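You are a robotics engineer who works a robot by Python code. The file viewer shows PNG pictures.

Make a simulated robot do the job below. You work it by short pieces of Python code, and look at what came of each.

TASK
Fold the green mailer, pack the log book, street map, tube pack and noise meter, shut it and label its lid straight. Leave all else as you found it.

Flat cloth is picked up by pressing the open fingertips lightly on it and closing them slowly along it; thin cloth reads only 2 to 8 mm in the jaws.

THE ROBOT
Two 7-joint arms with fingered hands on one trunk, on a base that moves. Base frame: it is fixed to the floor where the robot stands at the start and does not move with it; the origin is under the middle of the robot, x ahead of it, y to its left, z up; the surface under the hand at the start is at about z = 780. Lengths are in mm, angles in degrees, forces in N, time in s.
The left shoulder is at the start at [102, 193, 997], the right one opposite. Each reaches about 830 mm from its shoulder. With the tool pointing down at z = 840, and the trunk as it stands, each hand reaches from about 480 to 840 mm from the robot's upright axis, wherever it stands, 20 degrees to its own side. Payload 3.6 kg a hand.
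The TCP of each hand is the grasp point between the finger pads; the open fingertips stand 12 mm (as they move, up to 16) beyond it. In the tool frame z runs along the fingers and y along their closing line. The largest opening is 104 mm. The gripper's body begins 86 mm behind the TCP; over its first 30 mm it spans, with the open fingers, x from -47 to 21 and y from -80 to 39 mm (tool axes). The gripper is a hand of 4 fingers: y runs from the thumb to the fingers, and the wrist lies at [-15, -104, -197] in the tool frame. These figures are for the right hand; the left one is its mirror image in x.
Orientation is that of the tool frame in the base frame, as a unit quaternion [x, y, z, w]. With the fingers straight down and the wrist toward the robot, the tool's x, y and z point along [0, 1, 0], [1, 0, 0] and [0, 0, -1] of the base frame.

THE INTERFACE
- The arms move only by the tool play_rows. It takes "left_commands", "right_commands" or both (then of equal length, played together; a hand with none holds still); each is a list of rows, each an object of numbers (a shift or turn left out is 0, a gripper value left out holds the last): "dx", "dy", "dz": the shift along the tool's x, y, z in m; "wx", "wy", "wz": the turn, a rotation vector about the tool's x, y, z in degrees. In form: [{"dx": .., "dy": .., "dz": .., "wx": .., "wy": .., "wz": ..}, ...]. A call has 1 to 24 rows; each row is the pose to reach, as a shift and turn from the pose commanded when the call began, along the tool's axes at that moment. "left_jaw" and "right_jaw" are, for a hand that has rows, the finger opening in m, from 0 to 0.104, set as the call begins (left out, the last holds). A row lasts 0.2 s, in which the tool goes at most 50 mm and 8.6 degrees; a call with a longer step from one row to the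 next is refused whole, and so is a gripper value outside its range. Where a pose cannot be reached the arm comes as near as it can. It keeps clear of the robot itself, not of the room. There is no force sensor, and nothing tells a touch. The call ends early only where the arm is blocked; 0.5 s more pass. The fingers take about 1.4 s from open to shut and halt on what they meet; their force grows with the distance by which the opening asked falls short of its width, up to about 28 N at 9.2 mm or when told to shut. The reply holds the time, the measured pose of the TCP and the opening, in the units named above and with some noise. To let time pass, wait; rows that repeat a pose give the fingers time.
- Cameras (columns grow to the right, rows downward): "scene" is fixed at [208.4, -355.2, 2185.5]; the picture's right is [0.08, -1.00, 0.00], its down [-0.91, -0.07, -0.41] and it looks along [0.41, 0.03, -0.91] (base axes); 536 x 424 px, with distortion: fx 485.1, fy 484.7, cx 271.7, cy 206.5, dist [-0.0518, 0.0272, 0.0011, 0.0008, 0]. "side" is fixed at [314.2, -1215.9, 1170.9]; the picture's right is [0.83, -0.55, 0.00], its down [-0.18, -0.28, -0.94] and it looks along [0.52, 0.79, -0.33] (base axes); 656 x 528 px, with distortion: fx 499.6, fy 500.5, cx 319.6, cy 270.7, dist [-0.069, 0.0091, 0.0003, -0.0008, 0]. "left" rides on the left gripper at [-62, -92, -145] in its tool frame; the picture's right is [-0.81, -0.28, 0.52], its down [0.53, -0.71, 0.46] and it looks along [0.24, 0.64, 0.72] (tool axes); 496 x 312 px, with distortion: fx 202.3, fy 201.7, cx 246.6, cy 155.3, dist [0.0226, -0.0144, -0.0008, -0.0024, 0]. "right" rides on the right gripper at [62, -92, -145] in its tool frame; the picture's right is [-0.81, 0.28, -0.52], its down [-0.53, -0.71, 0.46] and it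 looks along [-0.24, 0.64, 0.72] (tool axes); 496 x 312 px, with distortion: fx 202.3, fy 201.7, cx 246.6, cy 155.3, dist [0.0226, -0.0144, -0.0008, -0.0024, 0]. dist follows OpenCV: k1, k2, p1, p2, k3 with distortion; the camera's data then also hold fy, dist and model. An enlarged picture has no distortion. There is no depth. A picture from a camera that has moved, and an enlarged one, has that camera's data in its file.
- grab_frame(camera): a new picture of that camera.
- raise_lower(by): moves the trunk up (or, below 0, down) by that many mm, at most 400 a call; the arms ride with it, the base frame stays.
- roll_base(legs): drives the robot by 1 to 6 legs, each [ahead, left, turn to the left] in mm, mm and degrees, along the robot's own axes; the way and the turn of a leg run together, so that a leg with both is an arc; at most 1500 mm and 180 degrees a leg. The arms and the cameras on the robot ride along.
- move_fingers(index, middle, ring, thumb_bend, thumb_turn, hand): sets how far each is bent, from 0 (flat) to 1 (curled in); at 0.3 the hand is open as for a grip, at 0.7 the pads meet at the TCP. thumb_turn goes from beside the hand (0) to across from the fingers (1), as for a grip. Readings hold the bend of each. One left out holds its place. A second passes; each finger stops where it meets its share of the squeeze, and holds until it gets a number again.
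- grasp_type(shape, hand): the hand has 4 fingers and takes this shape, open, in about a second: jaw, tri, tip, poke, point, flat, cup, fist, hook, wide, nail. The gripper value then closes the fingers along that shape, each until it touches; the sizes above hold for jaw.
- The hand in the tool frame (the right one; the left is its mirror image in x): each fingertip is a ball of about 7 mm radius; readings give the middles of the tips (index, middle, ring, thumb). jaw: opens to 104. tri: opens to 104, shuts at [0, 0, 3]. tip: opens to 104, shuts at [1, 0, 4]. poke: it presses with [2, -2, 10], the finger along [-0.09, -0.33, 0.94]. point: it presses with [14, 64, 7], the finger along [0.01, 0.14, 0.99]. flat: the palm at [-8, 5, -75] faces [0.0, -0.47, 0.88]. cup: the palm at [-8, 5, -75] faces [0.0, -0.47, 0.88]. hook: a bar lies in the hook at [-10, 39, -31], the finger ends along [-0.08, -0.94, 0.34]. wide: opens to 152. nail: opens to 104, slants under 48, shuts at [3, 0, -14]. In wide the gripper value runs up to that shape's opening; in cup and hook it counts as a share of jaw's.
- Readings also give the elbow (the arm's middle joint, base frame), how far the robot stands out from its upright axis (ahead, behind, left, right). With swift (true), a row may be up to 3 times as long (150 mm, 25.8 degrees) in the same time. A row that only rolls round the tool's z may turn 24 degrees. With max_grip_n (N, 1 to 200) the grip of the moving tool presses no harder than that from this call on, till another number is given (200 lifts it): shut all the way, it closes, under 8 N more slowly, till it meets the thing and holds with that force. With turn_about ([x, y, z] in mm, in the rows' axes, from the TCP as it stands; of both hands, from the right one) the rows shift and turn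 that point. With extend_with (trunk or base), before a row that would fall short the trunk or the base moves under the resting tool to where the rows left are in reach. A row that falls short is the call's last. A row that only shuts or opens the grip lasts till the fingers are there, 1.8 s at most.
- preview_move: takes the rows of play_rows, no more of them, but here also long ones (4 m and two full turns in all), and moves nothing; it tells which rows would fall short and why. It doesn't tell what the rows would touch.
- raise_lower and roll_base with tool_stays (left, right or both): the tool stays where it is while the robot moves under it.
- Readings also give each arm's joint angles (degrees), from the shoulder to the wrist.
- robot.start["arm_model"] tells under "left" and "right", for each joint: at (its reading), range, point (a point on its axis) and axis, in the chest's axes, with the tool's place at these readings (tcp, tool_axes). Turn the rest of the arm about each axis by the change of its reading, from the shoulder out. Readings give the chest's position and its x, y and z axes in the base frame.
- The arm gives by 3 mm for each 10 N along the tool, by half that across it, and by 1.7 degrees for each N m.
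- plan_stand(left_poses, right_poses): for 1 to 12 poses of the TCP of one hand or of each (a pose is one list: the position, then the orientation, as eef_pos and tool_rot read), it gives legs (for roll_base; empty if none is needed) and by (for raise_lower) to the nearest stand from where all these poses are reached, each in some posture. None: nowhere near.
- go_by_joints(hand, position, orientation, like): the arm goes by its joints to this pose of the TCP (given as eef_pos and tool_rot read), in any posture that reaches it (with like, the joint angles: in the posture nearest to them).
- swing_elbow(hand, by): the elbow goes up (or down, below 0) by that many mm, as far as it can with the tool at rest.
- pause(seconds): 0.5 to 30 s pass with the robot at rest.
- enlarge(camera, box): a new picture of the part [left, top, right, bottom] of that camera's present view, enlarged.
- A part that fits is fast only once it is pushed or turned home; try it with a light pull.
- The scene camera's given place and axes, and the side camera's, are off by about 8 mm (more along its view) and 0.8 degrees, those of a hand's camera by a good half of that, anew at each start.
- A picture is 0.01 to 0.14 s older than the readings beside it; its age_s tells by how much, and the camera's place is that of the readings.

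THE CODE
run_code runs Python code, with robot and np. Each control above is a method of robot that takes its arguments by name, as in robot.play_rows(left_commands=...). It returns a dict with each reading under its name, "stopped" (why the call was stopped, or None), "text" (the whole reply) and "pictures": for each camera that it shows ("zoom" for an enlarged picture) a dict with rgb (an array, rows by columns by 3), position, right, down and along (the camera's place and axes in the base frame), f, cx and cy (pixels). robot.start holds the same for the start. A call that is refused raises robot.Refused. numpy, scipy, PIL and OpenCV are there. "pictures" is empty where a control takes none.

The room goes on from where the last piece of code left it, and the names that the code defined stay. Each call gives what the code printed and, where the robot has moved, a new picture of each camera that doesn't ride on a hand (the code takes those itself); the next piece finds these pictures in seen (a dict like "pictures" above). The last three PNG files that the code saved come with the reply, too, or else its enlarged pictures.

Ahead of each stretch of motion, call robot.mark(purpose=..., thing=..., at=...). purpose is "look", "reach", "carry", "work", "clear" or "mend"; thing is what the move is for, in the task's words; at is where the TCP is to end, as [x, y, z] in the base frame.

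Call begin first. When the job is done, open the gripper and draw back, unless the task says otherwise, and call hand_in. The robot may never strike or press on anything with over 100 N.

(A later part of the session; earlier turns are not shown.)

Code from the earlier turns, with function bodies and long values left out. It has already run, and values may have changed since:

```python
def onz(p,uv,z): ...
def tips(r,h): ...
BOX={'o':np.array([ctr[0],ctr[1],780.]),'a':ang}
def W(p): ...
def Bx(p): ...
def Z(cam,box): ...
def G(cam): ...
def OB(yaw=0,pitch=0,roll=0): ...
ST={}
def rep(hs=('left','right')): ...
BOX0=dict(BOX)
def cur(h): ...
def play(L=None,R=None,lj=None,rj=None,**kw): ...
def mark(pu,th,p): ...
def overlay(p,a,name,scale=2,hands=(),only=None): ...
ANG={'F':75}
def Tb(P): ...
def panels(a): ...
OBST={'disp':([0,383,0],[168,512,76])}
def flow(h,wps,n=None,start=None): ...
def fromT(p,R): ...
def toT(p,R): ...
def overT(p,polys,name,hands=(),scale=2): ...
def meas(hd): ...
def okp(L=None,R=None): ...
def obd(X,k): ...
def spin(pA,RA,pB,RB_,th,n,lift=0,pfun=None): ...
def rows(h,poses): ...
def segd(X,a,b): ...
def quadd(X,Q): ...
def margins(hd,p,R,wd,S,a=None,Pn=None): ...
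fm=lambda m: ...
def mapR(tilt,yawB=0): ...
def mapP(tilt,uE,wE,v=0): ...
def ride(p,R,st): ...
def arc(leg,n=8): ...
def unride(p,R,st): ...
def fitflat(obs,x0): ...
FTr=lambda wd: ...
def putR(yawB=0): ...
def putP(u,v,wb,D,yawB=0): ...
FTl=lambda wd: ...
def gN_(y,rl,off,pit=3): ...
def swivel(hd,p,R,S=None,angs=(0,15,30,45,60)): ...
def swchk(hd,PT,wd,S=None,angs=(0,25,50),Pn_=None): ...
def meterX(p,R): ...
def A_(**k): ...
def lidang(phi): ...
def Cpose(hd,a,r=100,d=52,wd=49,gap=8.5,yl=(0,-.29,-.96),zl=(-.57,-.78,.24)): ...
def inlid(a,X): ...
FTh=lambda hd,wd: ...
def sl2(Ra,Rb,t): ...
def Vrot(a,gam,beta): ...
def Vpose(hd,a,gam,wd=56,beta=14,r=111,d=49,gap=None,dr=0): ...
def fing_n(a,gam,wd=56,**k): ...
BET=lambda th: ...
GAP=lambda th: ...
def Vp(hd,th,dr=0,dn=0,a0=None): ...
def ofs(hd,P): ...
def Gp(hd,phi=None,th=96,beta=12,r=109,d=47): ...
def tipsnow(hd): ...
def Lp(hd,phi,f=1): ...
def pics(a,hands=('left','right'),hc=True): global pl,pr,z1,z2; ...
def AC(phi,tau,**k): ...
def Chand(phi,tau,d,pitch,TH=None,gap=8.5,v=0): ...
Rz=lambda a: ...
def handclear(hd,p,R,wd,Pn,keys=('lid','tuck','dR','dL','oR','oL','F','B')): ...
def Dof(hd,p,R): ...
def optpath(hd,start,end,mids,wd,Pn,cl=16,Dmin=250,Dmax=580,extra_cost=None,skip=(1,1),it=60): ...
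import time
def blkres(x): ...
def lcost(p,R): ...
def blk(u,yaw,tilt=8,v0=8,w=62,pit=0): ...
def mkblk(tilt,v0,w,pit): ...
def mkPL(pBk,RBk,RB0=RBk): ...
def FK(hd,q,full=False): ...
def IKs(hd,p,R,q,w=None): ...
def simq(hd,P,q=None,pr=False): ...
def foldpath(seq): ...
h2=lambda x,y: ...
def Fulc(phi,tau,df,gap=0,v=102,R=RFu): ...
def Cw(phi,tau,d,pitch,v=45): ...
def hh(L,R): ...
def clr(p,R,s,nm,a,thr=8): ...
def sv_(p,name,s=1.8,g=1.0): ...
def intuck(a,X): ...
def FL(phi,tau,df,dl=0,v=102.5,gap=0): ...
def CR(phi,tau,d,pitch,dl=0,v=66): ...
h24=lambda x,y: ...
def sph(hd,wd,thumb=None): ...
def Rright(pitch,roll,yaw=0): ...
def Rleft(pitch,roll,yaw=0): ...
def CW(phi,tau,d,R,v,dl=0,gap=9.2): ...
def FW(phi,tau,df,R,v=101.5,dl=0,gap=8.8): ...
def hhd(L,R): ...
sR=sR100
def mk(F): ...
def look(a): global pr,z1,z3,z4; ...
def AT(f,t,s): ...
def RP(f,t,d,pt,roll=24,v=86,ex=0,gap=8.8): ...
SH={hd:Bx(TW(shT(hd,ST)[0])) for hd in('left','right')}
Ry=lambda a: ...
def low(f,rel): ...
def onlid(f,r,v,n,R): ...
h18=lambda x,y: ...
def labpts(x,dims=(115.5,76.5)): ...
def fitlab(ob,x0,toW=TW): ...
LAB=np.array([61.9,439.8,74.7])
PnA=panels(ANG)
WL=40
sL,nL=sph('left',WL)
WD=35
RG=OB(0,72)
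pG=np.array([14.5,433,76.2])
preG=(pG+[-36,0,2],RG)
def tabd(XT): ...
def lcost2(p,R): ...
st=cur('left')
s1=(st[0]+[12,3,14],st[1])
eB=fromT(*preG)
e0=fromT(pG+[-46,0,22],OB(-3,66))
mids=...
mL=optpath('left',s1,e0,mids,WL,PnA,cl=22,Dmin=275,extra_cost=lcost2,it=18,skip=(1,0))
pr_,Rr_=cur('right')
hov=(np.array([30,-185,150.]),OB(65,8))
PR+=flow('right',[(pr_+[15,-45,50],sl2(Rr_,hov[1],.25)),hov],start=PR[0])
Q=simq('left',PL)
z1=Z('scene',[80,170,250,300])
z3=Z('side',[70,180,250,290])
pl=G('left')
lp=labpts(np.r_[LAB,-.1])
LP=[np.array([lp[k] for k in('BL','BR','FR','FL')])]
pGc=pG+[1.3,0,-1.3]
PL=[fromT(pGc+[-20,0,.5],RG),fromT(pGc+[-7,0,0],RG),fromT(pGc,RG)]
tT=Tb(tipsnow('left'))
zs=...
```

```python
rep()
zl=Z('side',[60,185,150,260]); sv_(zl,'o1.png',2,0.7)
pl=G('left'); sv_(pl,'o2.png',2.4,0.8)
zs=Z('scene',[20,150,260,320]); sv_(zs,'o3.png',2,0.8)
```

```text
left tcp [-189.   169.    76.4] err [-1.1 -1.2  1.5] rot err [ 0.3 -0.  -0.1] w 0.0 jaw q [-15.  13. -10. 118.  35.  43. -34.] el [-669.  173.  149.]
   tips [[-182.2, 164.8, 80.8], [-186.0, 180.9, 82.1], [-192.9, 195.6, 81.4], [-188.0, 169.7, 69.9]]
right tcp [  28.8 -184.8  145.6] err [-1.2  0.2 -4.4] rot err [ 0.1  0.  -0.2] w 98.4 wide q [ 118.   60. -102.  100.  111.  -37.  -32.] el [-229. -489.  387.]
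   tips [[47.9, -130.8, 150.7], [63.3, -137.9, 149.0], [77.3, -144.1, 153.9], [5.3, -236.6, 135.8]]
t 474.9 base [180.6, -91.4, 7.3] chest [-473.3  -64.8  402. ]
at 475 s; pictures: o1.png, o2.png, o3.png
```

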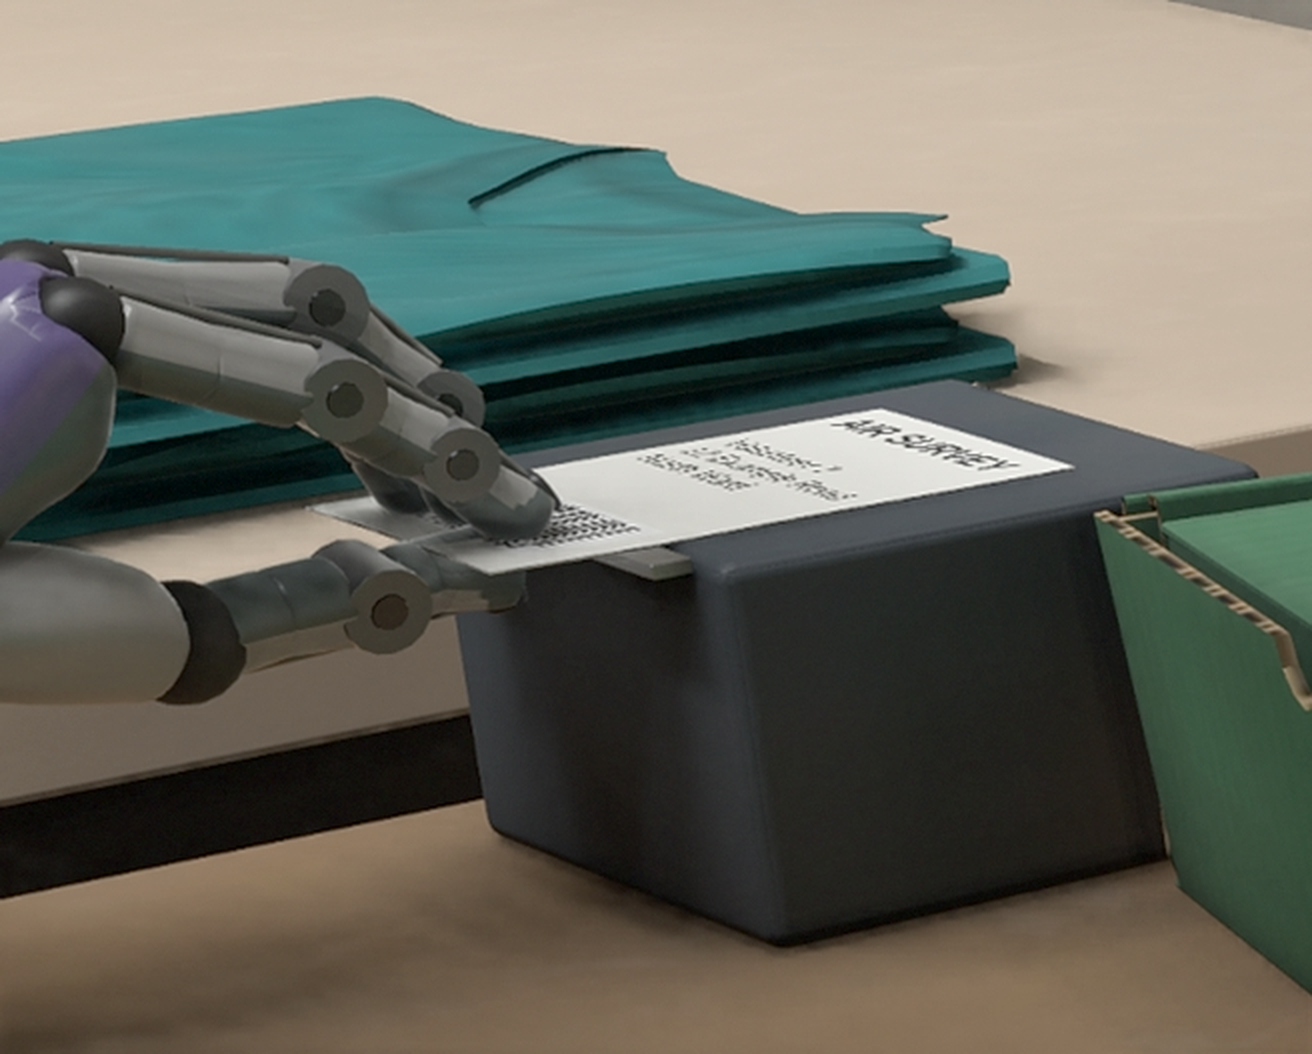

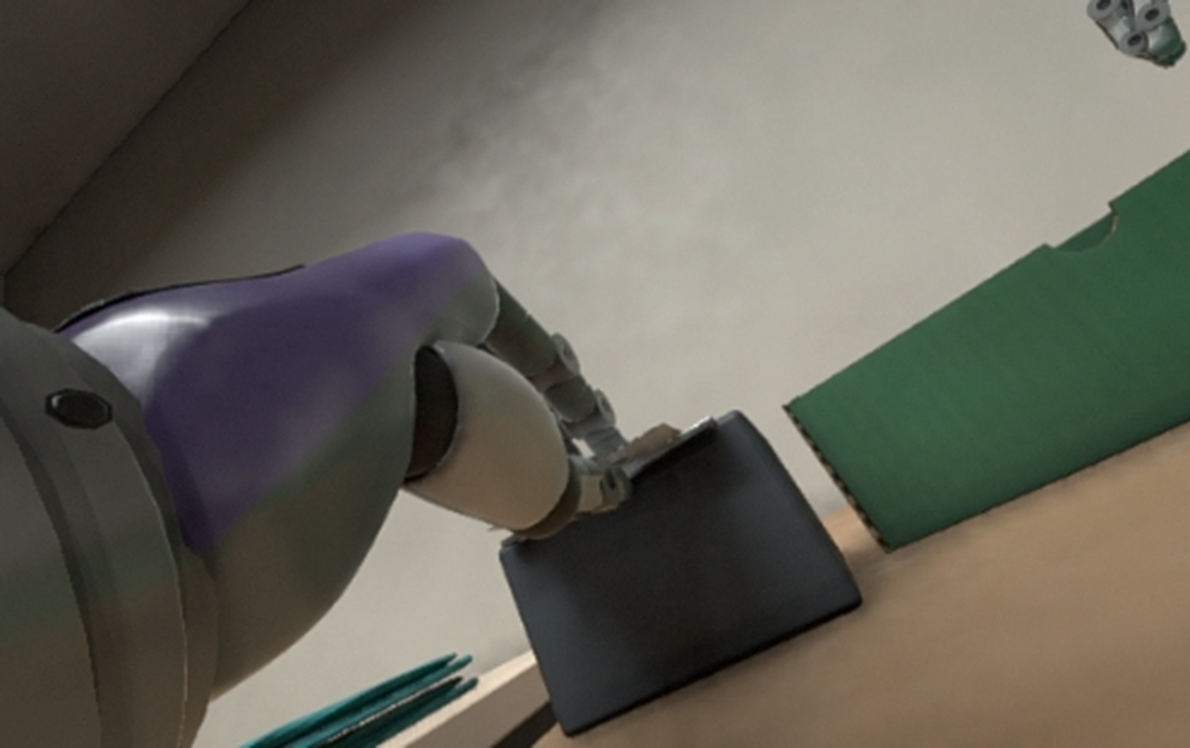

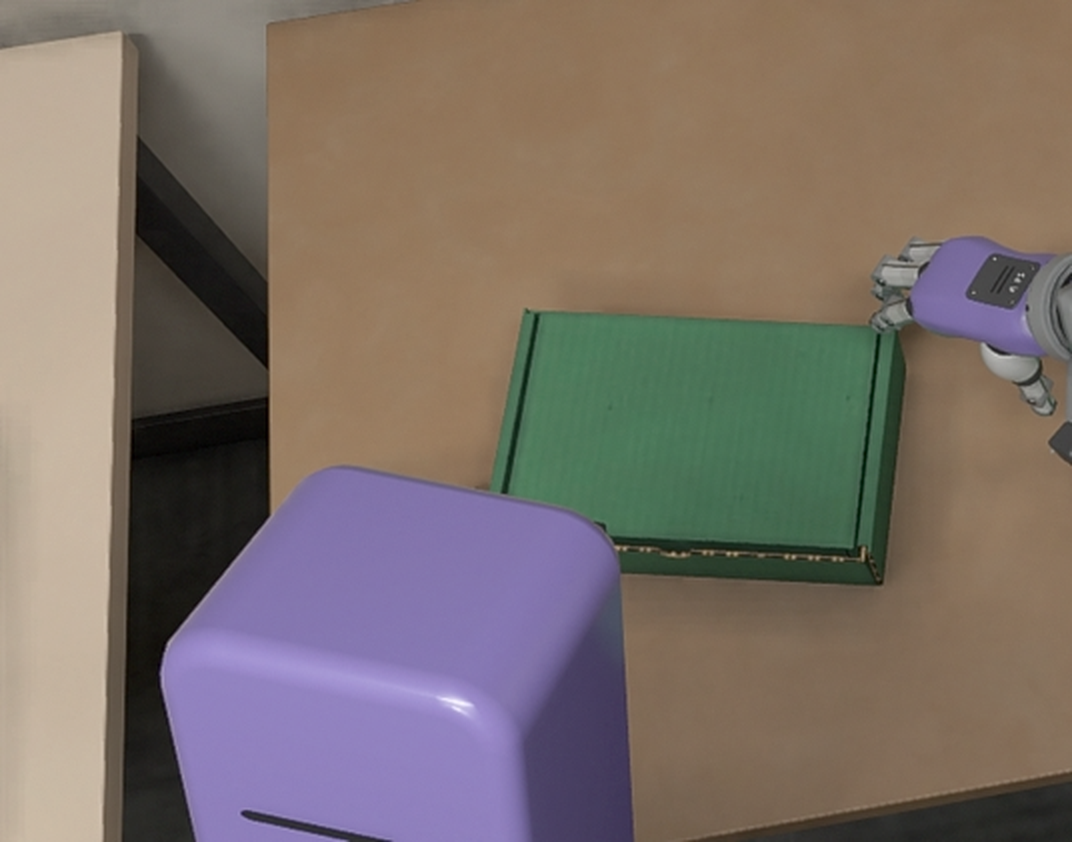

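```python
z1=Z('scene',[120,195,235,280]); z3=Z('side',[120,200,240,290])
a=AC(-1,88)
for p,nme in((z1,'o1.png'),(z3,'o2.png')):
    q=dict(p); q['rgb']=np.clip(255*(p['rgb']/255.)**.65,0,255).astype(np.uint8); overlay(q,a,nme,scale=2.4 if nme=='o1.png' else 2,only=('lid','F','oR','oL'))
sv_(z1,'o3.png',2.4,0.65)
print(z1['rgb'].shape, ANG, a)
```

```text
(421, 536, 3) {'F': np.float64(85.86045607436611), 'tilt': 0, 'B': np.float64(88.4479793857357), 'lid': np.float64(92.5520206142643), 'oL': 90, 'eBL': 90, 'rx': 0, 'ry': 0, 'dz': 0, 'eBR': 90, 'oR': 90, 'eFR': 92, 'eFL': 90, 'iR': 180, 'sR': 90, 'iL': 180, 'sL': 90, 'dR': 89, 'dL': 89, 'tuck': 88} {'F': np.float64(85.86045607436611), 'tilt': 0, 'B': np.float64(88.4479793857357), 'lid': np.float64(92.5520206142643), 'oL': 90, 'eBL': 90, 'rx': 0, 'ry': 0, 'dz': 0, 'eBR': 90, 'oR': 90, 'eFR': 92, 'eFL': 90, 'iR': 180, 'sR': 90, 'iL': 180, 'sL': 90, 'dR': 89, 'dL': 89, 'tuck': 88}
at 475 s; pictures: o1.png, o2.png, o3.png
```

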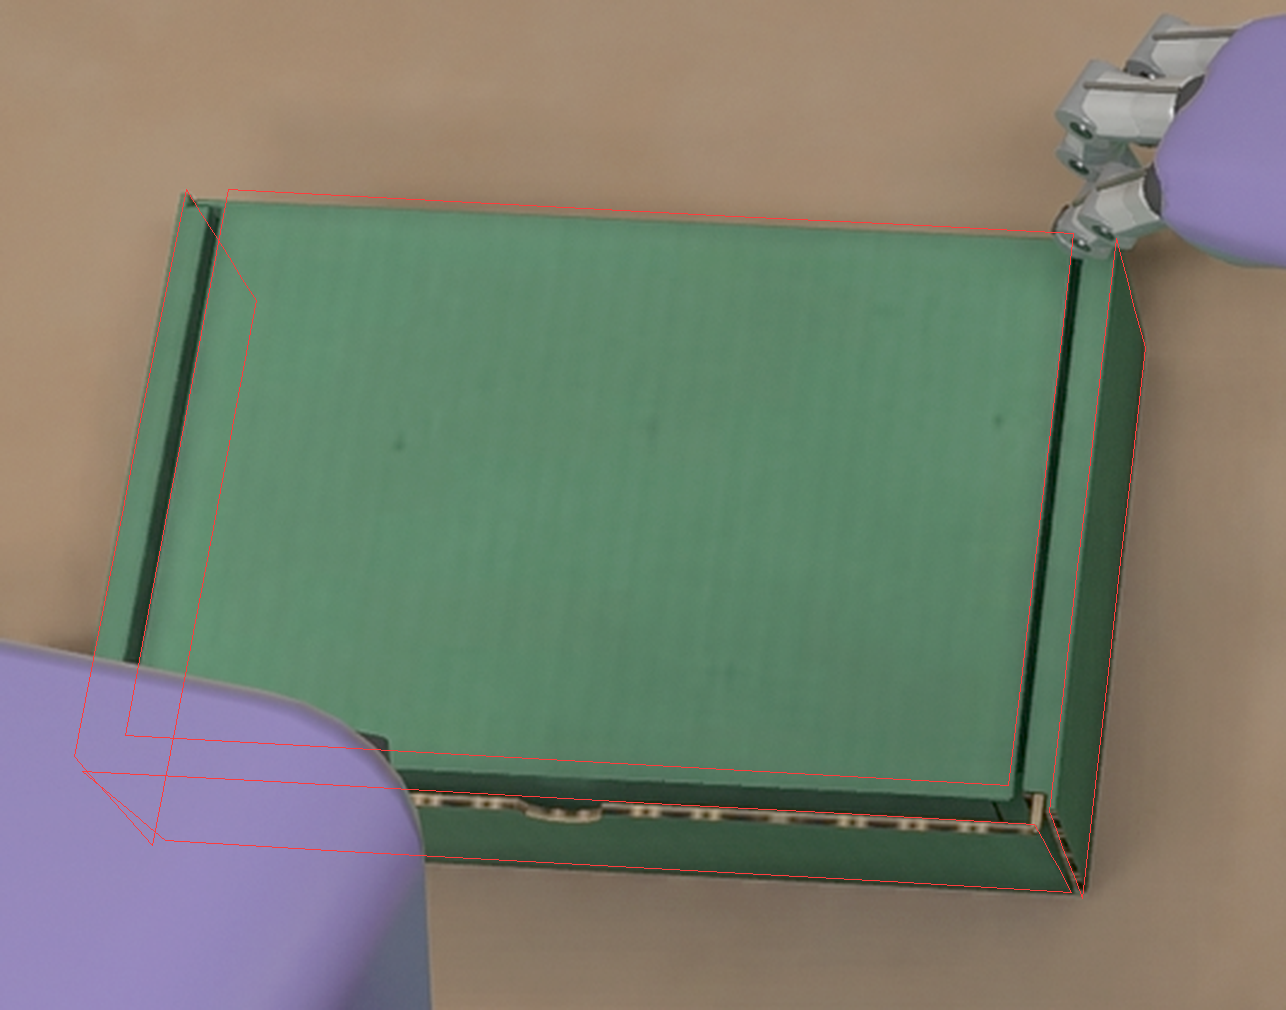

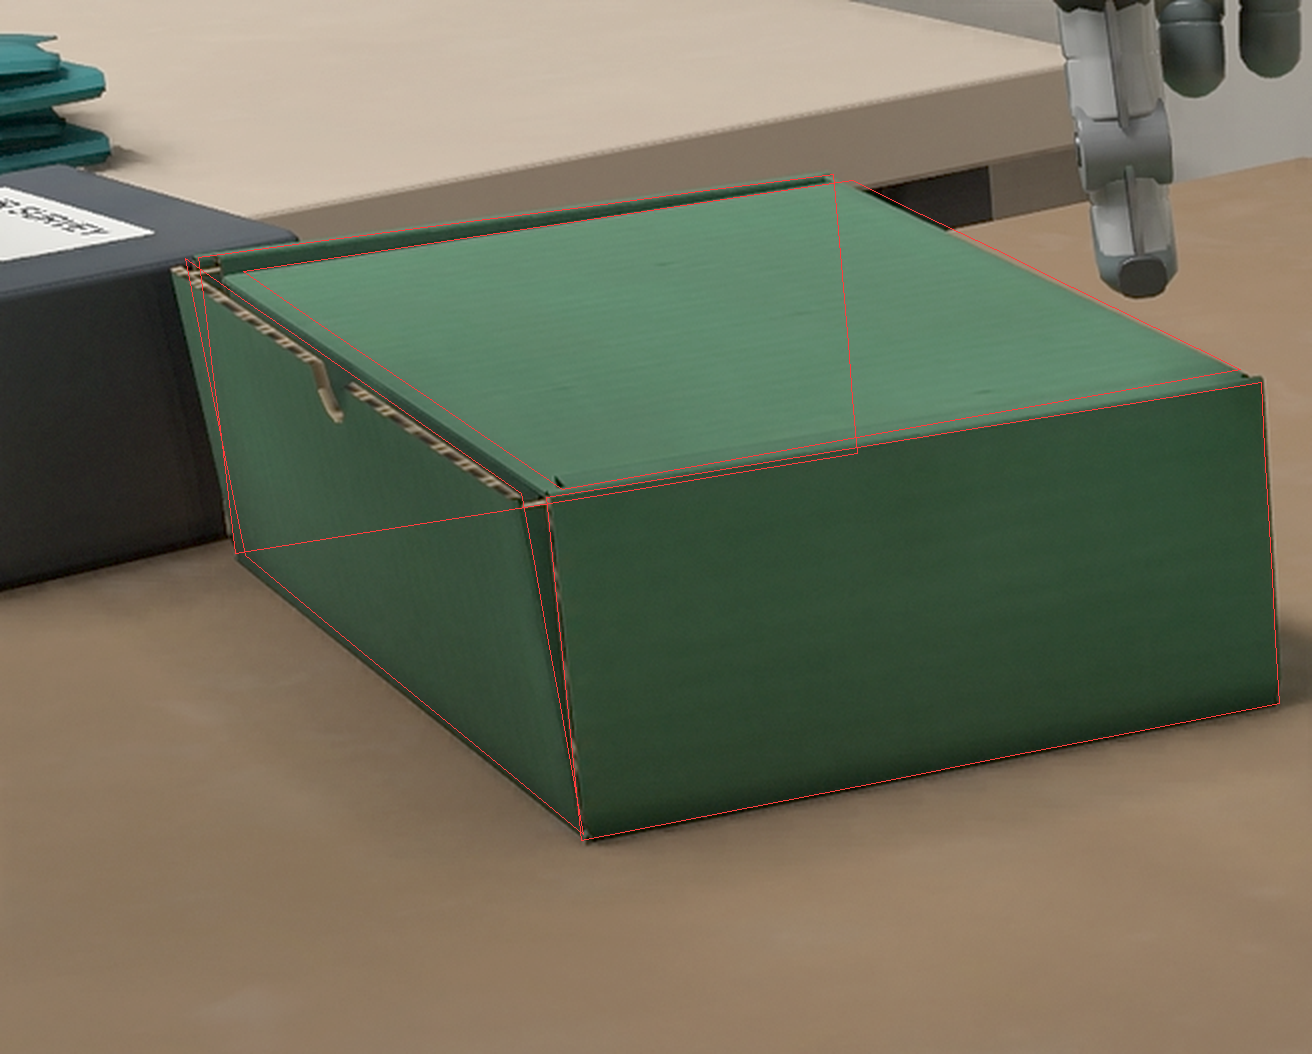

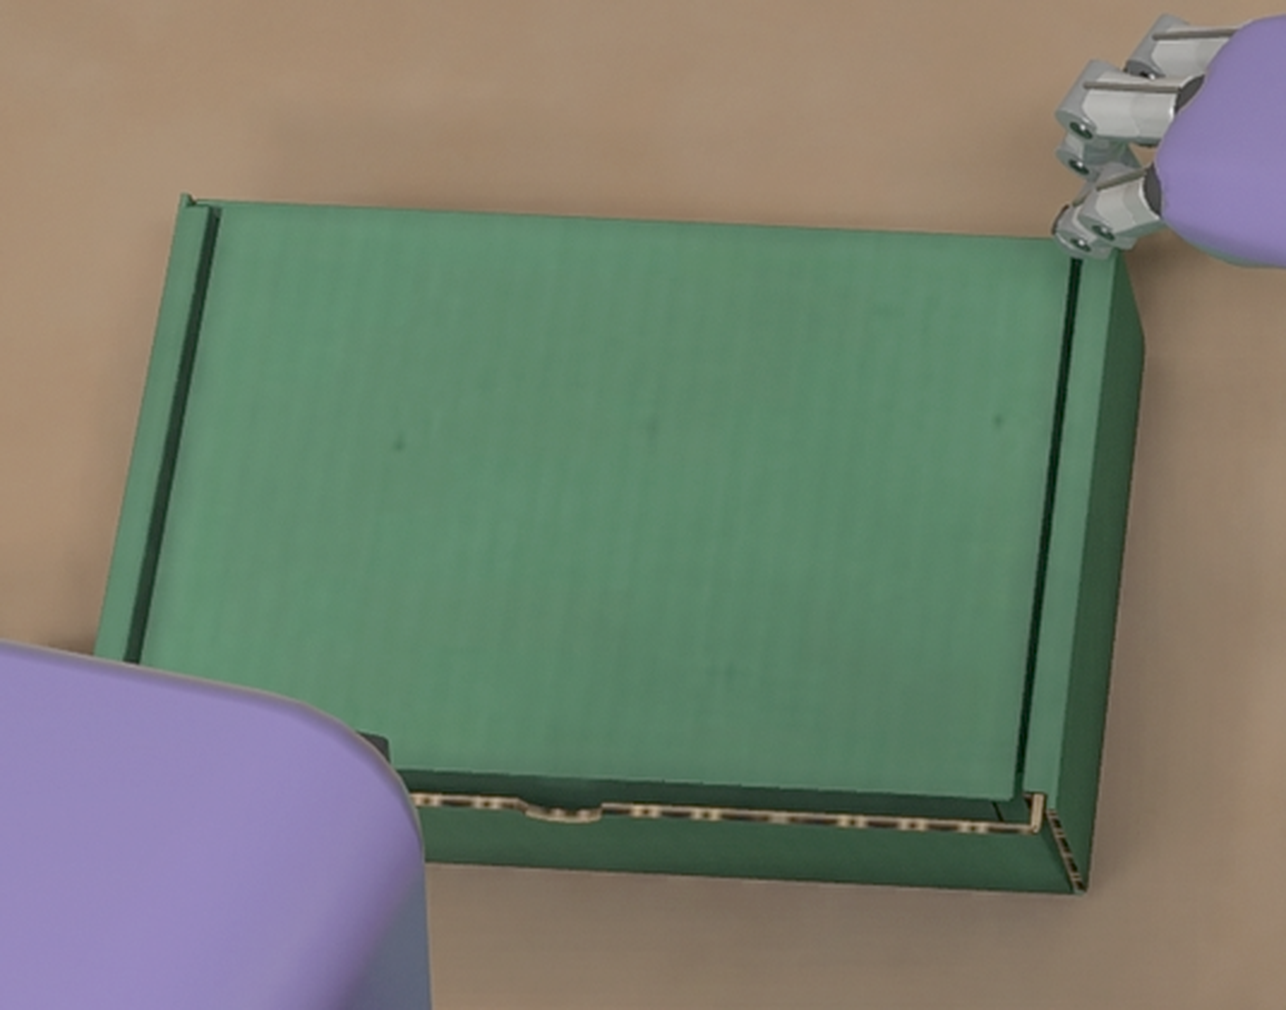

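```python
def onw(p,uv,w): return Bx(onz(p,np.atleast_2d(uv),780+w))
for nm_,pts,w in [('back',[(225,203),(640,221),(1050,238)],79),('lidfront',[(400,768),(700,783),(1012,799)],77),('lidleft',[(221,210),(180,440),(140,660)],78),('lidright',[(1071,260),(1043,520),(1014,795)],78),('frontbot',[(430,862),(750,877),(1075,893)],0)]:
    X=onw(z1,[h24(*q) for q in pts],w); d=X[-1]-X[0]; ang=np.degrees(np.arctan2(d[1],d[0])); print(nm_,X.round(1).tolist(),round((ang+45)%90-45,2))
print(Tb(BOX['o']),BOX['a']-BOX0['a'])
```

```text
back [[76.3, 114.5, 79.0], [77.3, 1.8, 79.0], [78.6, -109.1, 79.0]] 0.61
lidfront [[-78.7, 41.8, 77.0], [-78.3, -36.0, 77.0], [-77.9, -116.7, 77.0]] 0.32
lidleft [[74.6, 115.6, 78.0], [7.7, 114.6, 78.0], [-53.8, 113.9, 78.0]] 0.75
lidright [[73.0, -115.3, 78.0], [-1.6, -116.2, 78.0], [-77.1, -117.2, 78.0]] 0.75
frontbot [[-80.2, 51.2, 0.0], [-79.3, -35.9, 0.0], [-78.6, -124.1, 0.0]] 0.5
[158.  223.1   0. ] -13.712626119400566
at 475 s; pictures: none, as the robot has not moved
```

```python
o_=W([-2,-0.7,0]); BOX.update(o=np.array([o_[0],o_[1],780.]),a=BOX['a']+0.6)
print(Tb(BOX['o']),BOX['a']-BOX0['a'])
def peelp(th,ex=0):
    L=101.; return fromT(np.array(pGc)+[L*(1-np.cos(np.radians(th)))+ex,0,L*np.sin(np.radians(th))],RG)
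P=[peelp(t,ex=t*0.06) for t in (2,4.5,7.5,10.5,13)]
print(toT(*cur('left'))[0], [toT(*x)[0].round(1) for x in P])
if okp(L=P):
    mark('work','label',P[-1][0]); r=play(L=P); rep(('left',))
    zl=Z('side',[60,175,150,250]); sv_(zl,'o1.png',2,0.7)
    pl=G('left'); sv_(pl,'o2.png',2.4,0.8)
```

```text
[155.9 222.9   0. ] -13.112626119400566
[ 15.8 433.   74.9] [array([ 16. , 433. ,  78.4]), array([ 16.4, 433. ,  82.8]), array([ 17.1, 433. ,  88.1]), array([ 18.1, 433. ,  93.3]), array([ 19.2, 433. ,  97.6])]
['every row is in reach']
left tcp [-180.1  173.6   98. ] err [0.8 0.  0.4] rot err [0.2 0.  0.3] w 0.0 jaw q [-16.  12.  -8. 122.  37.  38. -35.] el [-669.  179.  150.]
   tips [[-173.3, 169.4, 102.4], [-178.0, 185.0, 103.8], [-185.2, 200.3, 101.6], [-179.9, 173.7, 91.8]]
t 476.2 base [180.6, -91.5, 7.3] chest [-471.8  -59.3  402. ]
at 476 s; pictures: scene, side, o1.png, o2.png
```

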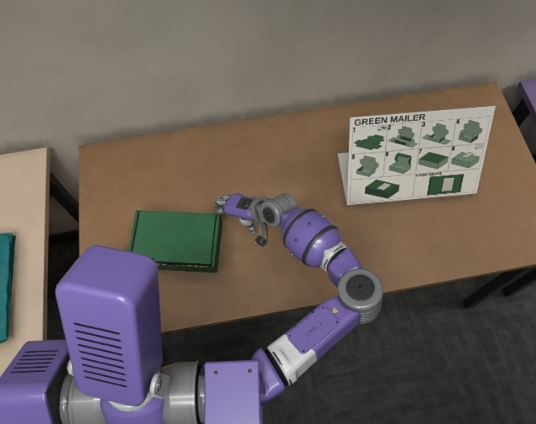

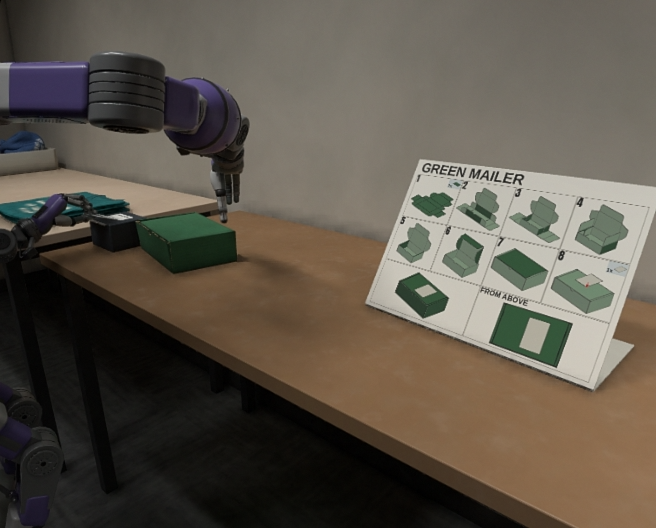

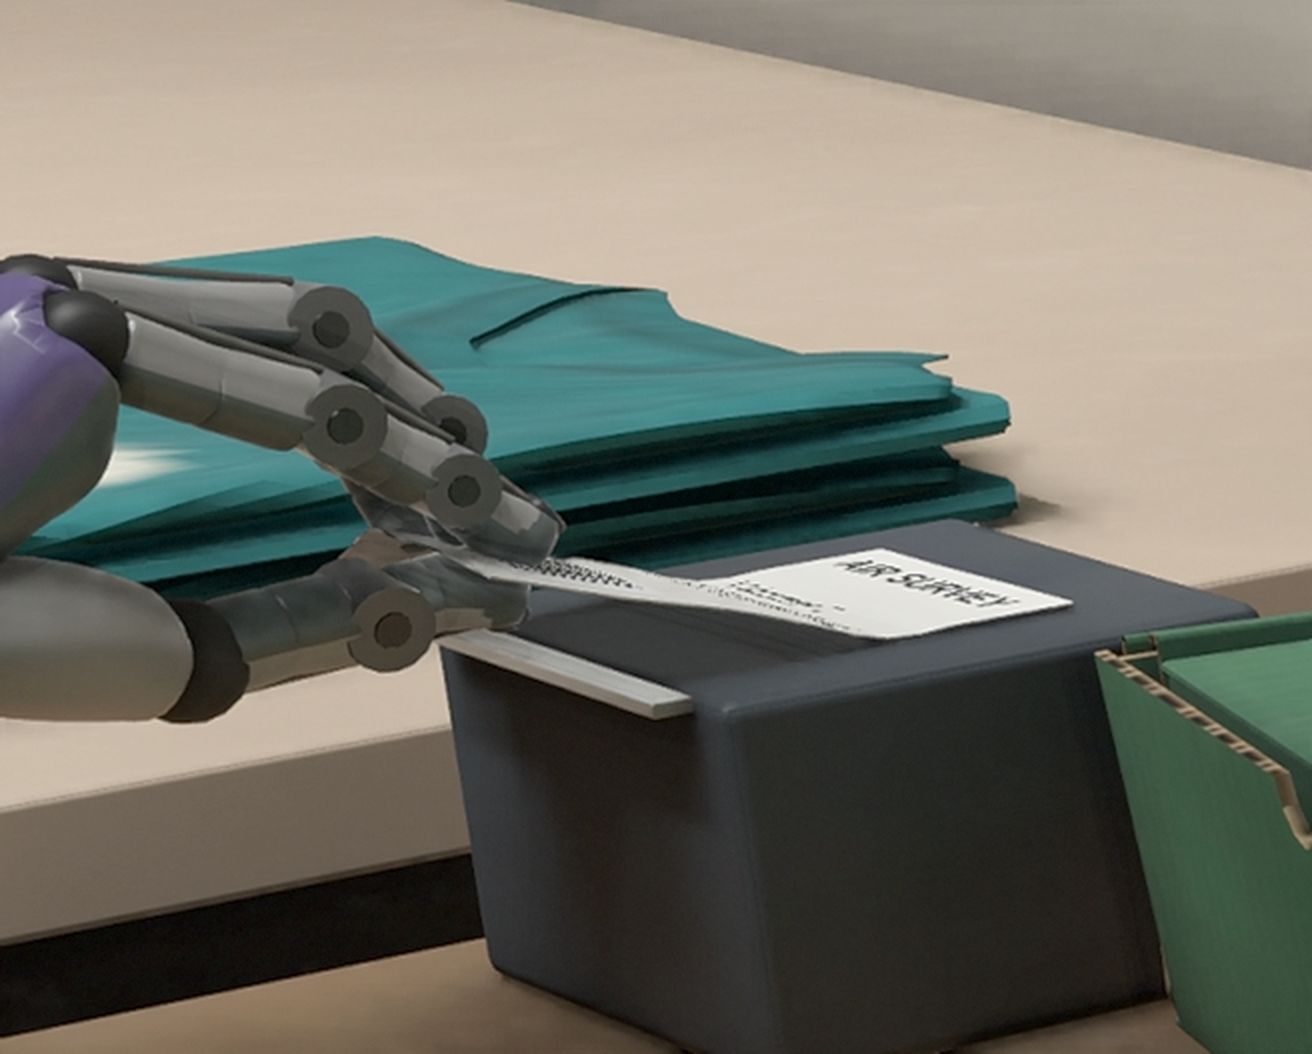

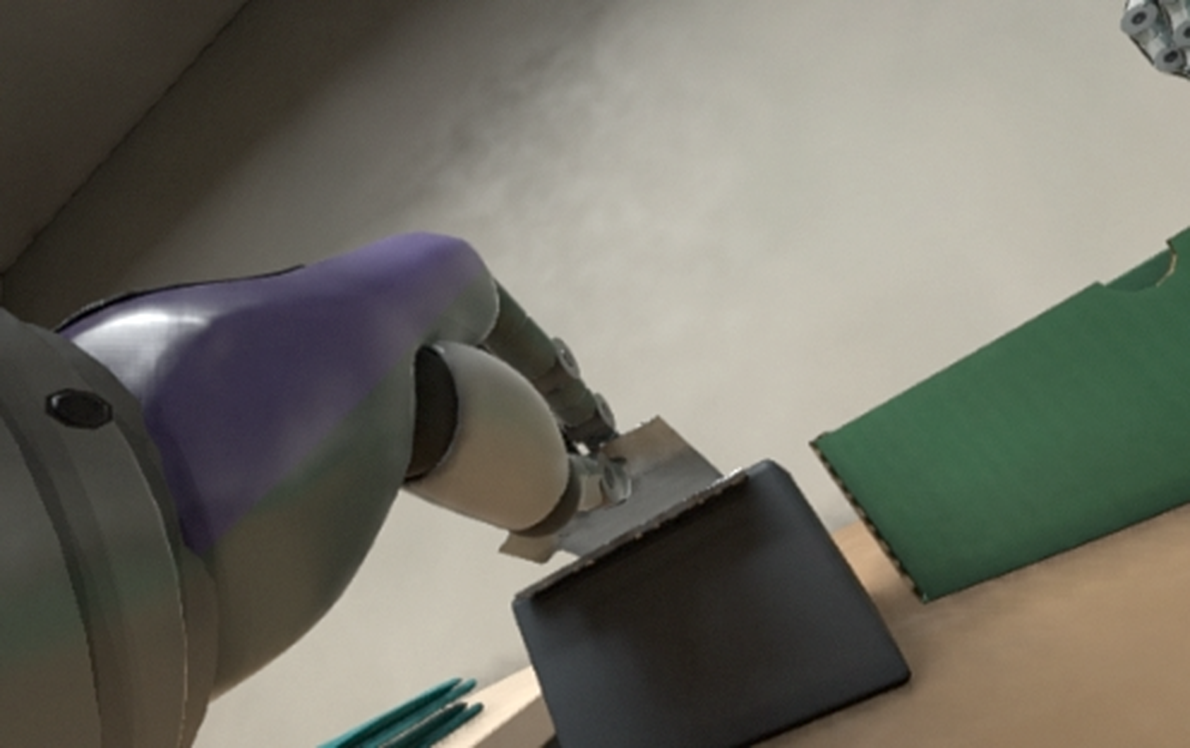

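```python
zc=Z('side',[470,270,610,385]); sv_(zc,'o1.png',2,0.9)
zc2=Z('scene',[410,160,480,205]); sv_(zc2,'o2.png',2,0.9)
zc3=Z('side',[380,250,480,330]); sv_(zc3,'o3.png',1.6,0.9)
```

```text
at 476 s; pictures: o1.png, o2.png, o3.png
```

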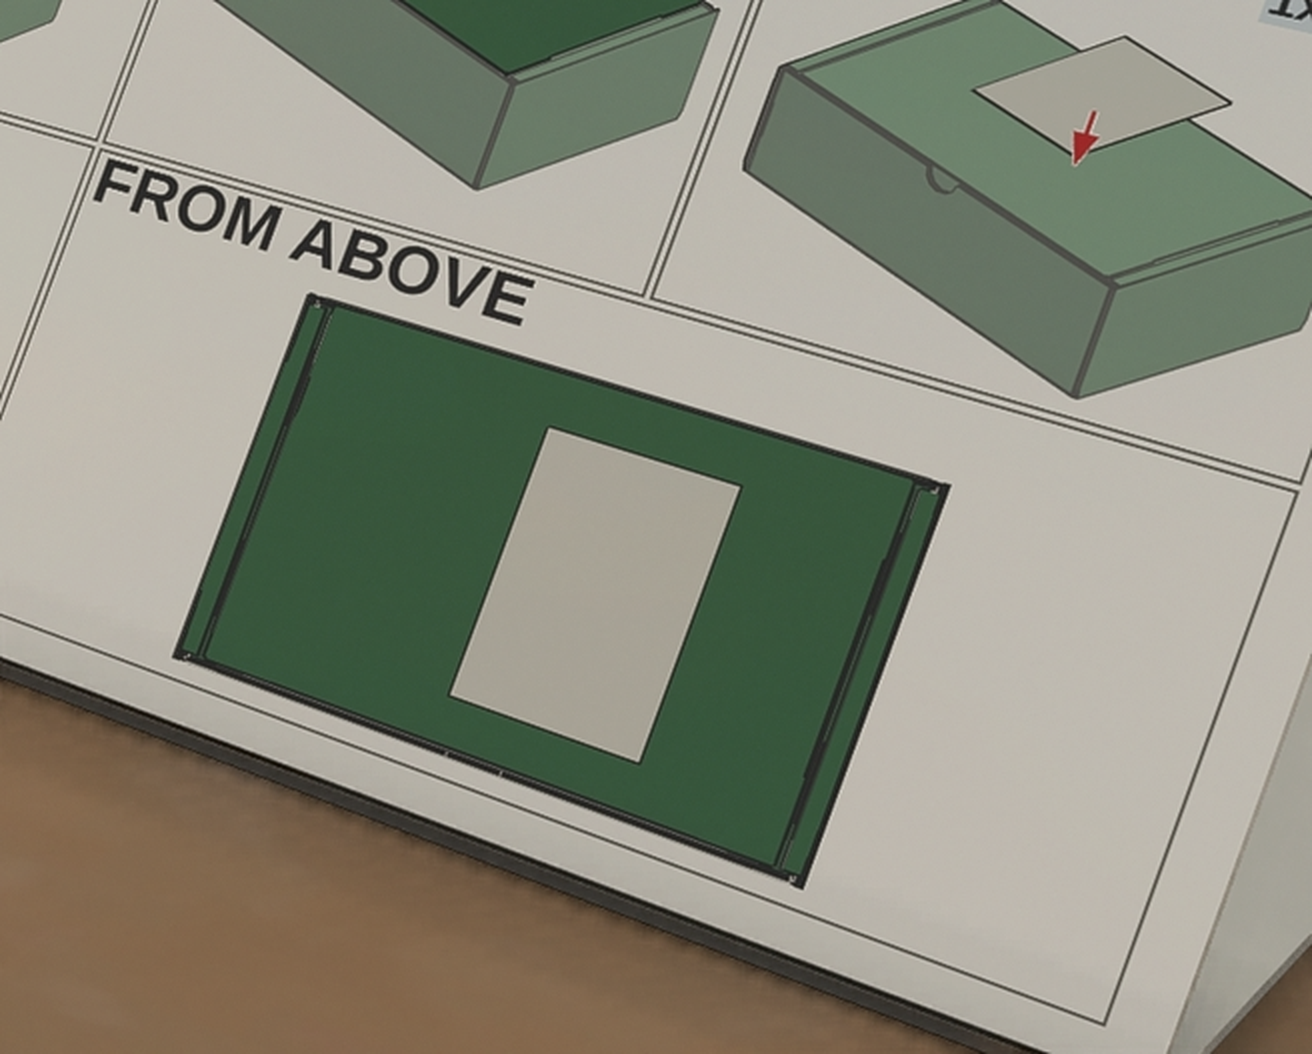

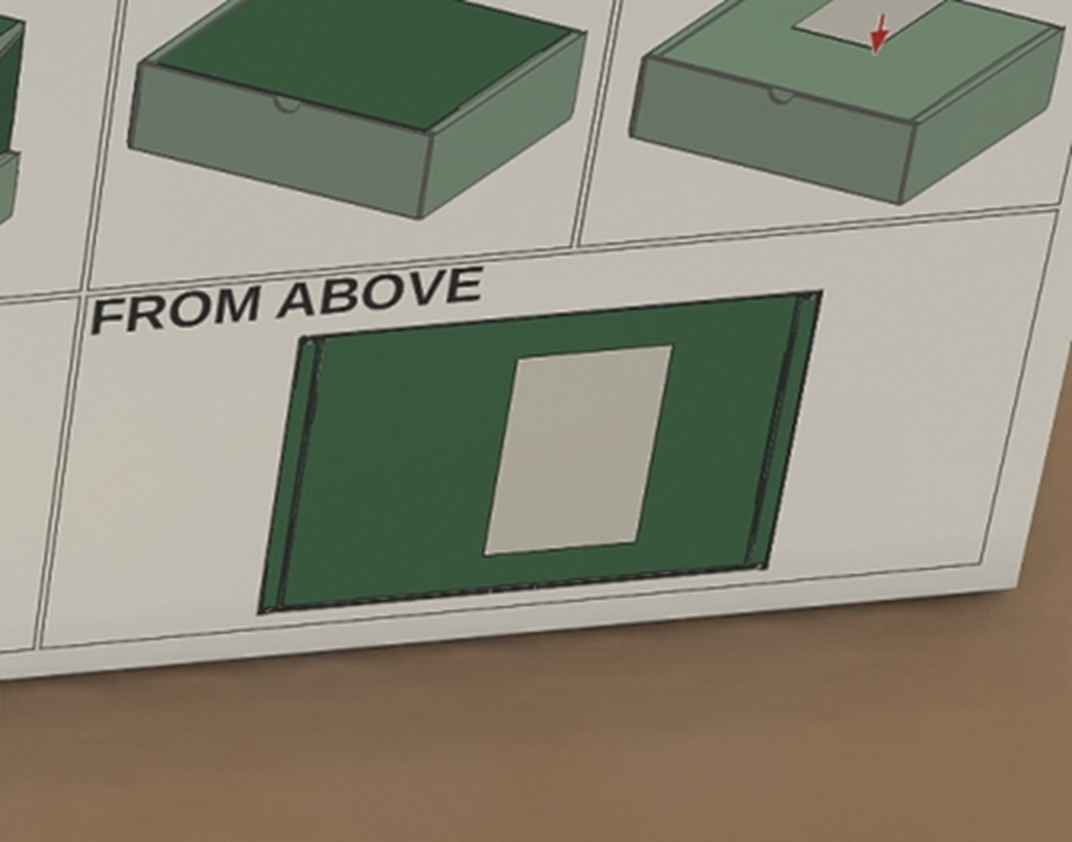

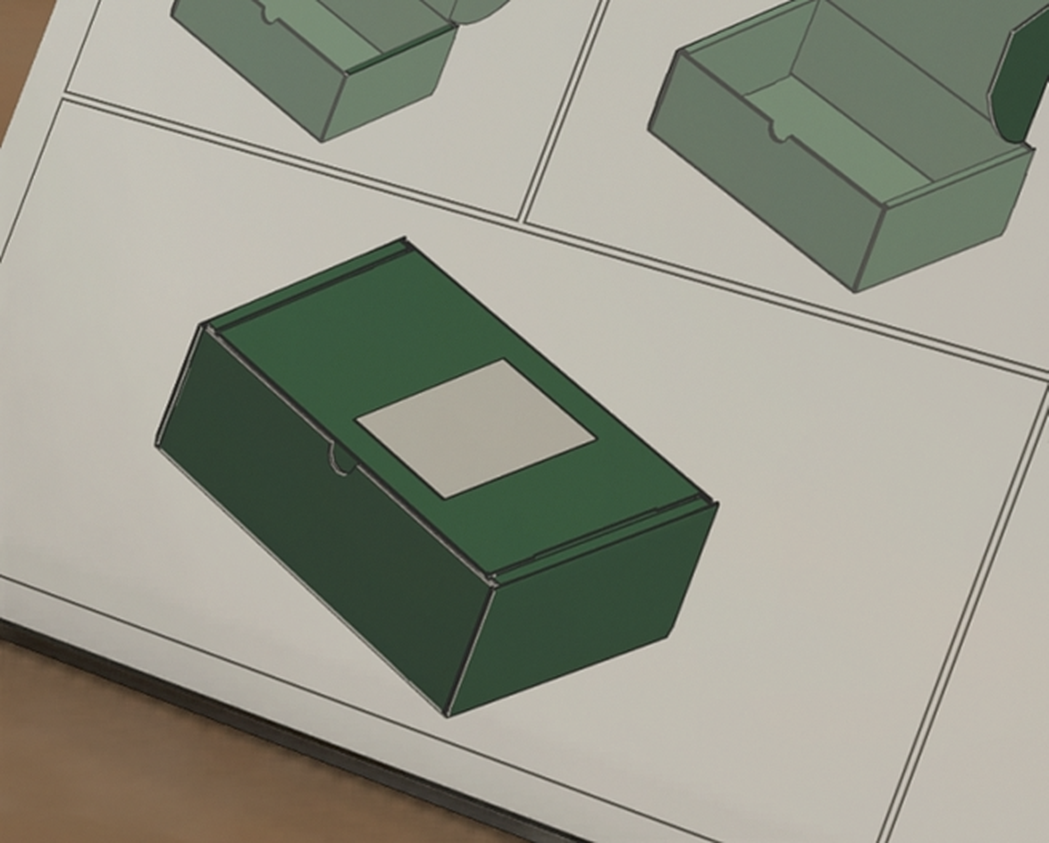

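```python
def pl_(du,hz): return fromT(np.array(pGc)+[du,0,hz],RG)
P=[pl_(5,28),pl_(7,34),pl_(9.5,41),pl_(12.5,48)]
if okp(L=P):
    mark('work','label',P[-1][0]); r=play(L=P); rep(('left',))
    zl=Z('side',[60,170,150,245]); sv_(zl,'o1.png',2,0.7)
    pl=G('left'); sv_(pl,'o2.png',2.4,0.8)
```

```text
['every row is in reach']
left tcp [-172.6  175.5  123.5] err [-0.7 -0.2  0.6] rot err [0.2 0.1 0.2] w 0.0 jaw q [-16.  13.  -8. 128.  42.  34. -41.] el [-671.  183.  153.]
   tips [[-165.8, 171.2, 127.8], [-169.6, 187.7, 128.2], [-177.7, 202.2, 127.1], [-172.4, 175.6, 117.3]]
t 477.5 base [180.5, -91.5, 7.3] chest [-471.6  -58.5  401.4]
at 477 s; pictures: scene, side, o1.png, o2.png
```

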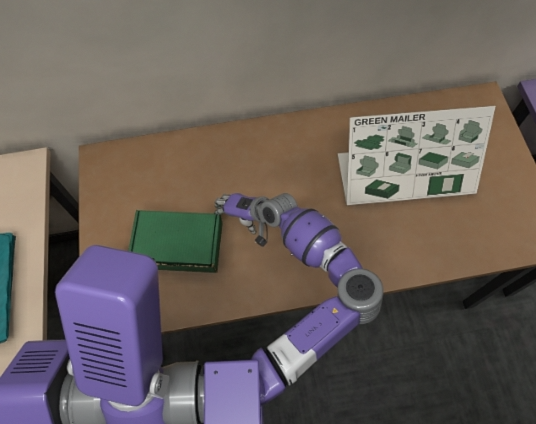

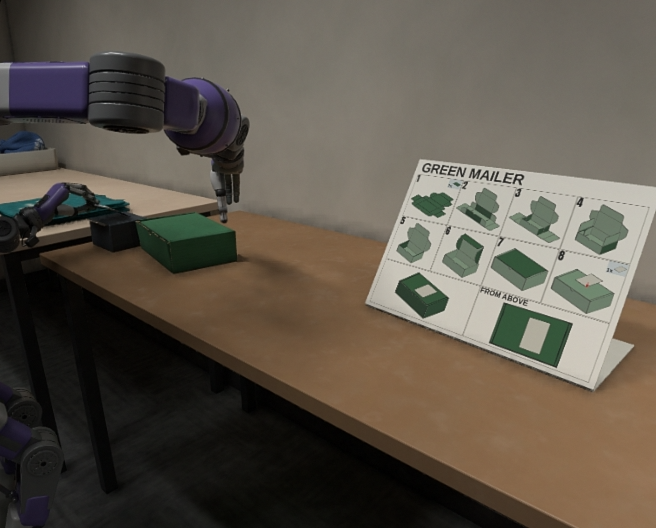

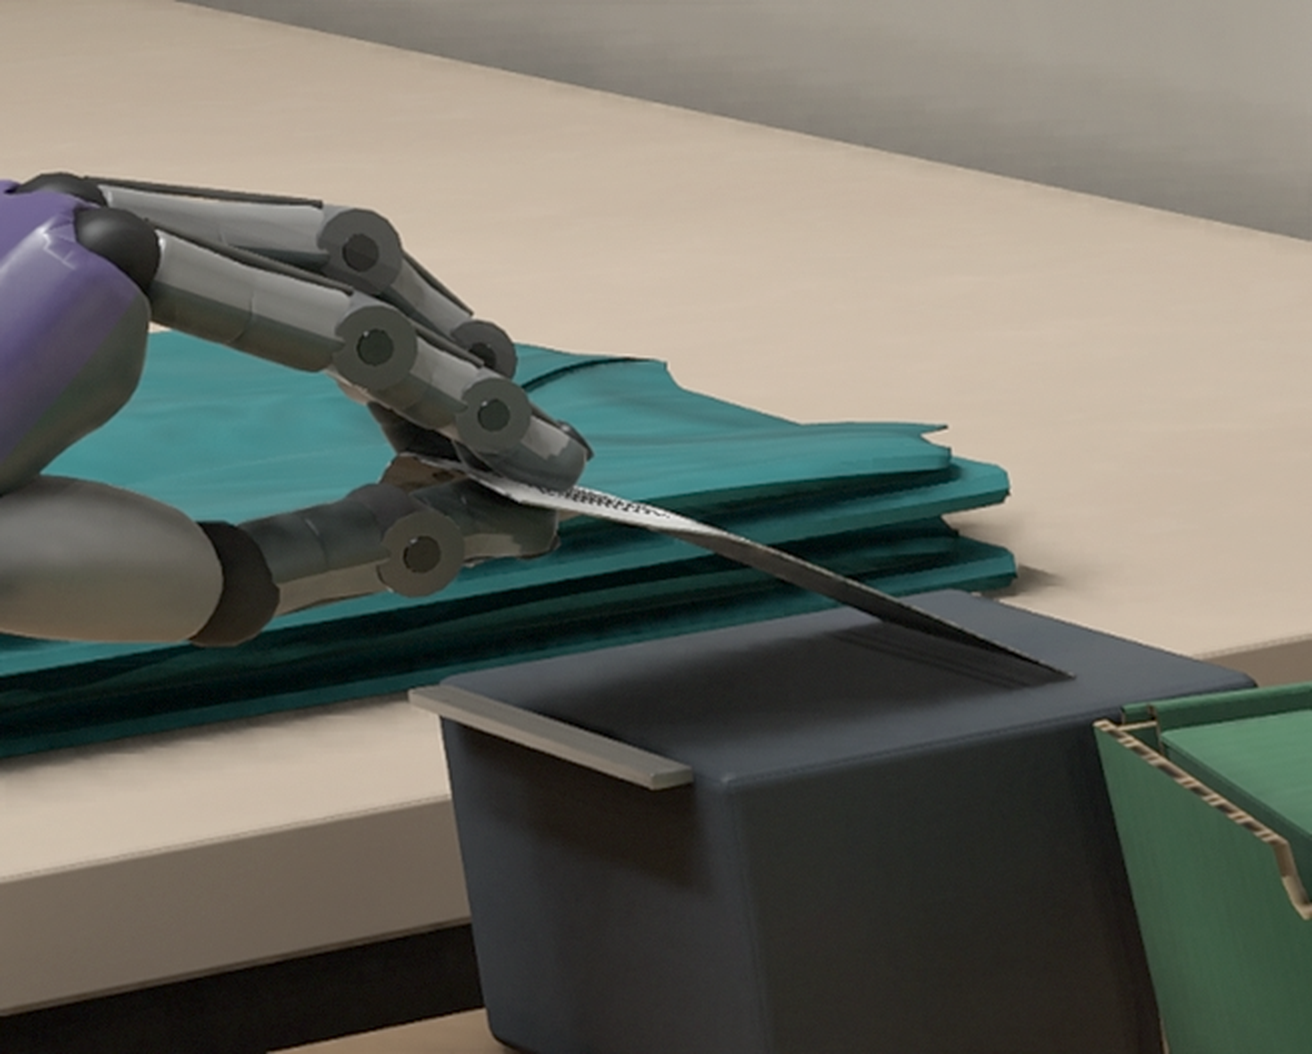

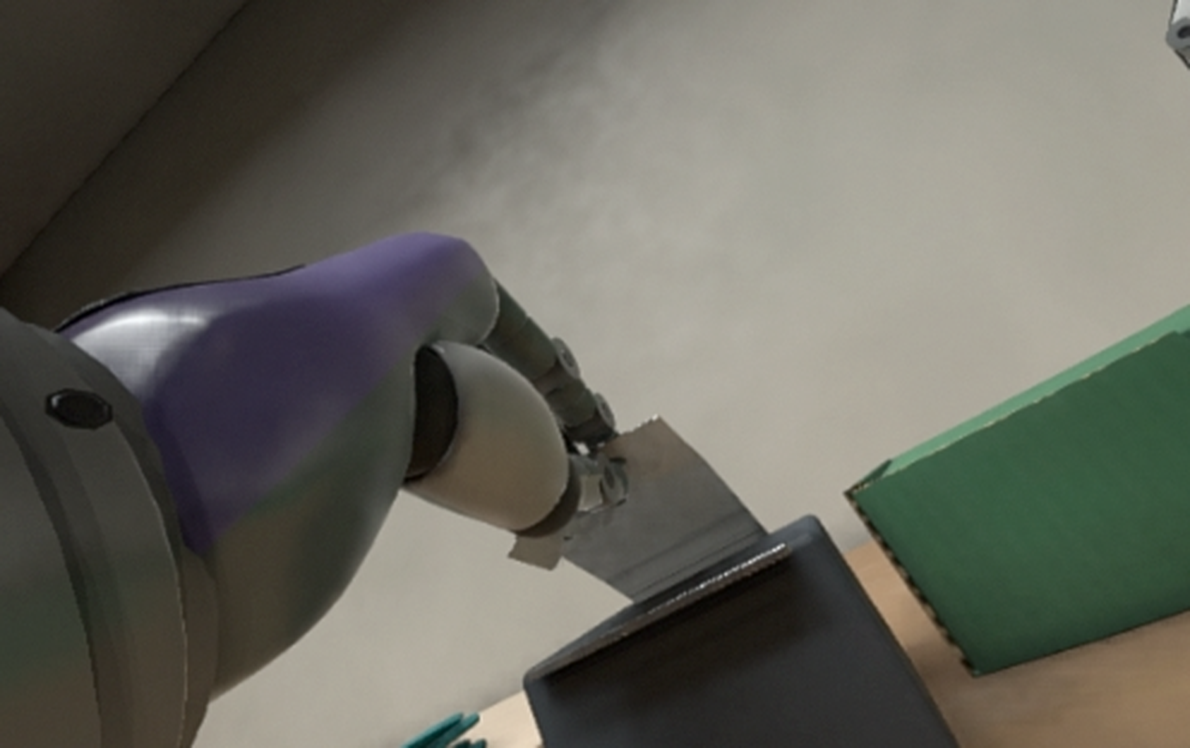

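```python
p0,R0_=cur('left'); print(p0, Dof('left',p0,R0_), SH)
def yawOf(R): 
    x=R.apply([0,0,1]); return np.degrees(np.arctan2(x[1],x[0]))
print(yawOf(R0_))
wps=[(p0+[5,1,18],R0_),(p0+[14,-2,42],R0_),(np.array([-135,135,188.]),OB(9,72))]
P=flow('left',wps,n=6)
simq('left',P,pr=True)
print(robot.start['arm_model']['left'])
okp(L=P)
```

```text
[-171.9  175.7  122.9] 318.31698701923943 {'left': array([-472.5,  132.4,  392. ]), 'right': array([-434.6, -251. ,  392. ])}
13.11262611940057
[-168.  177.  138.] [-16.  12.  -7. 130.  44.  31. -43.] [-668.  177.  151.] 305
[-163.  176.  154.] [-16.  10.  -6. 133.  45.  27. -45.] [-667.  167.  148.] 291
[-157.  173.  167.] [-15.   8.  -5. 136.  46.  23. -47.] [-663.  157.  144.] 281
[-150.  165.  176.] [-14.   7.  -5. 137.  47.  20. -48.] [-658.  151.  140.] 274
[-143.  152.  184.] [-12.   5.  -6. 138.  47.  17. -50.] [-651.  141.  135.] 270
[-135.  135.  188.] [-10.   3.  -9. 138.  46.  14. -52.] [-643.  129.  129.] 270
{'at': [103.56, 44.78, -32.58, 126.38, 59.34, -115.17, 53.29], 'range': [[-66.0, 170.0], [-23.0, 147.0], [-147.0, 147.0], [2.0, 144.0], [-164.0, 164.0], [-115.0, 115.0], [-172.0, 172.0]], 'point': [[20.0, 124.6, 0.0], [20.0, 192.6, 0.0], [84.6, 258.5, 15.6], [240.3, 401.2, 78.4], [234.4, 344.3, 156.3], [181.2, 202.2, 280.1], [234.4, 202.2, 266.0]], 'axis': [[0.0, -1.0, 0.0], [-0.2345, 0.0, 0.9721], [-0.69, -0.7044, -0.1665], [0.7033, -0.5981, -0.3843], [0.2715, 0.7256, -0.6323], [-0.2065, -0.5978, -0.7746], [-0.9663, -0.0001, 0.2576]], 'slides': [False, False, False, False, False, False, False], 'tcp': [385.1, 187.2, 189.3], 'tool_axes': [[-0.0001, 1.0, 0.0], [0.7872, 0.0001, 0.6167], [0.6167, 0.0001, -0.7872]]}
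['every row is in reach']
at 477 s; pictures: scene, side
```

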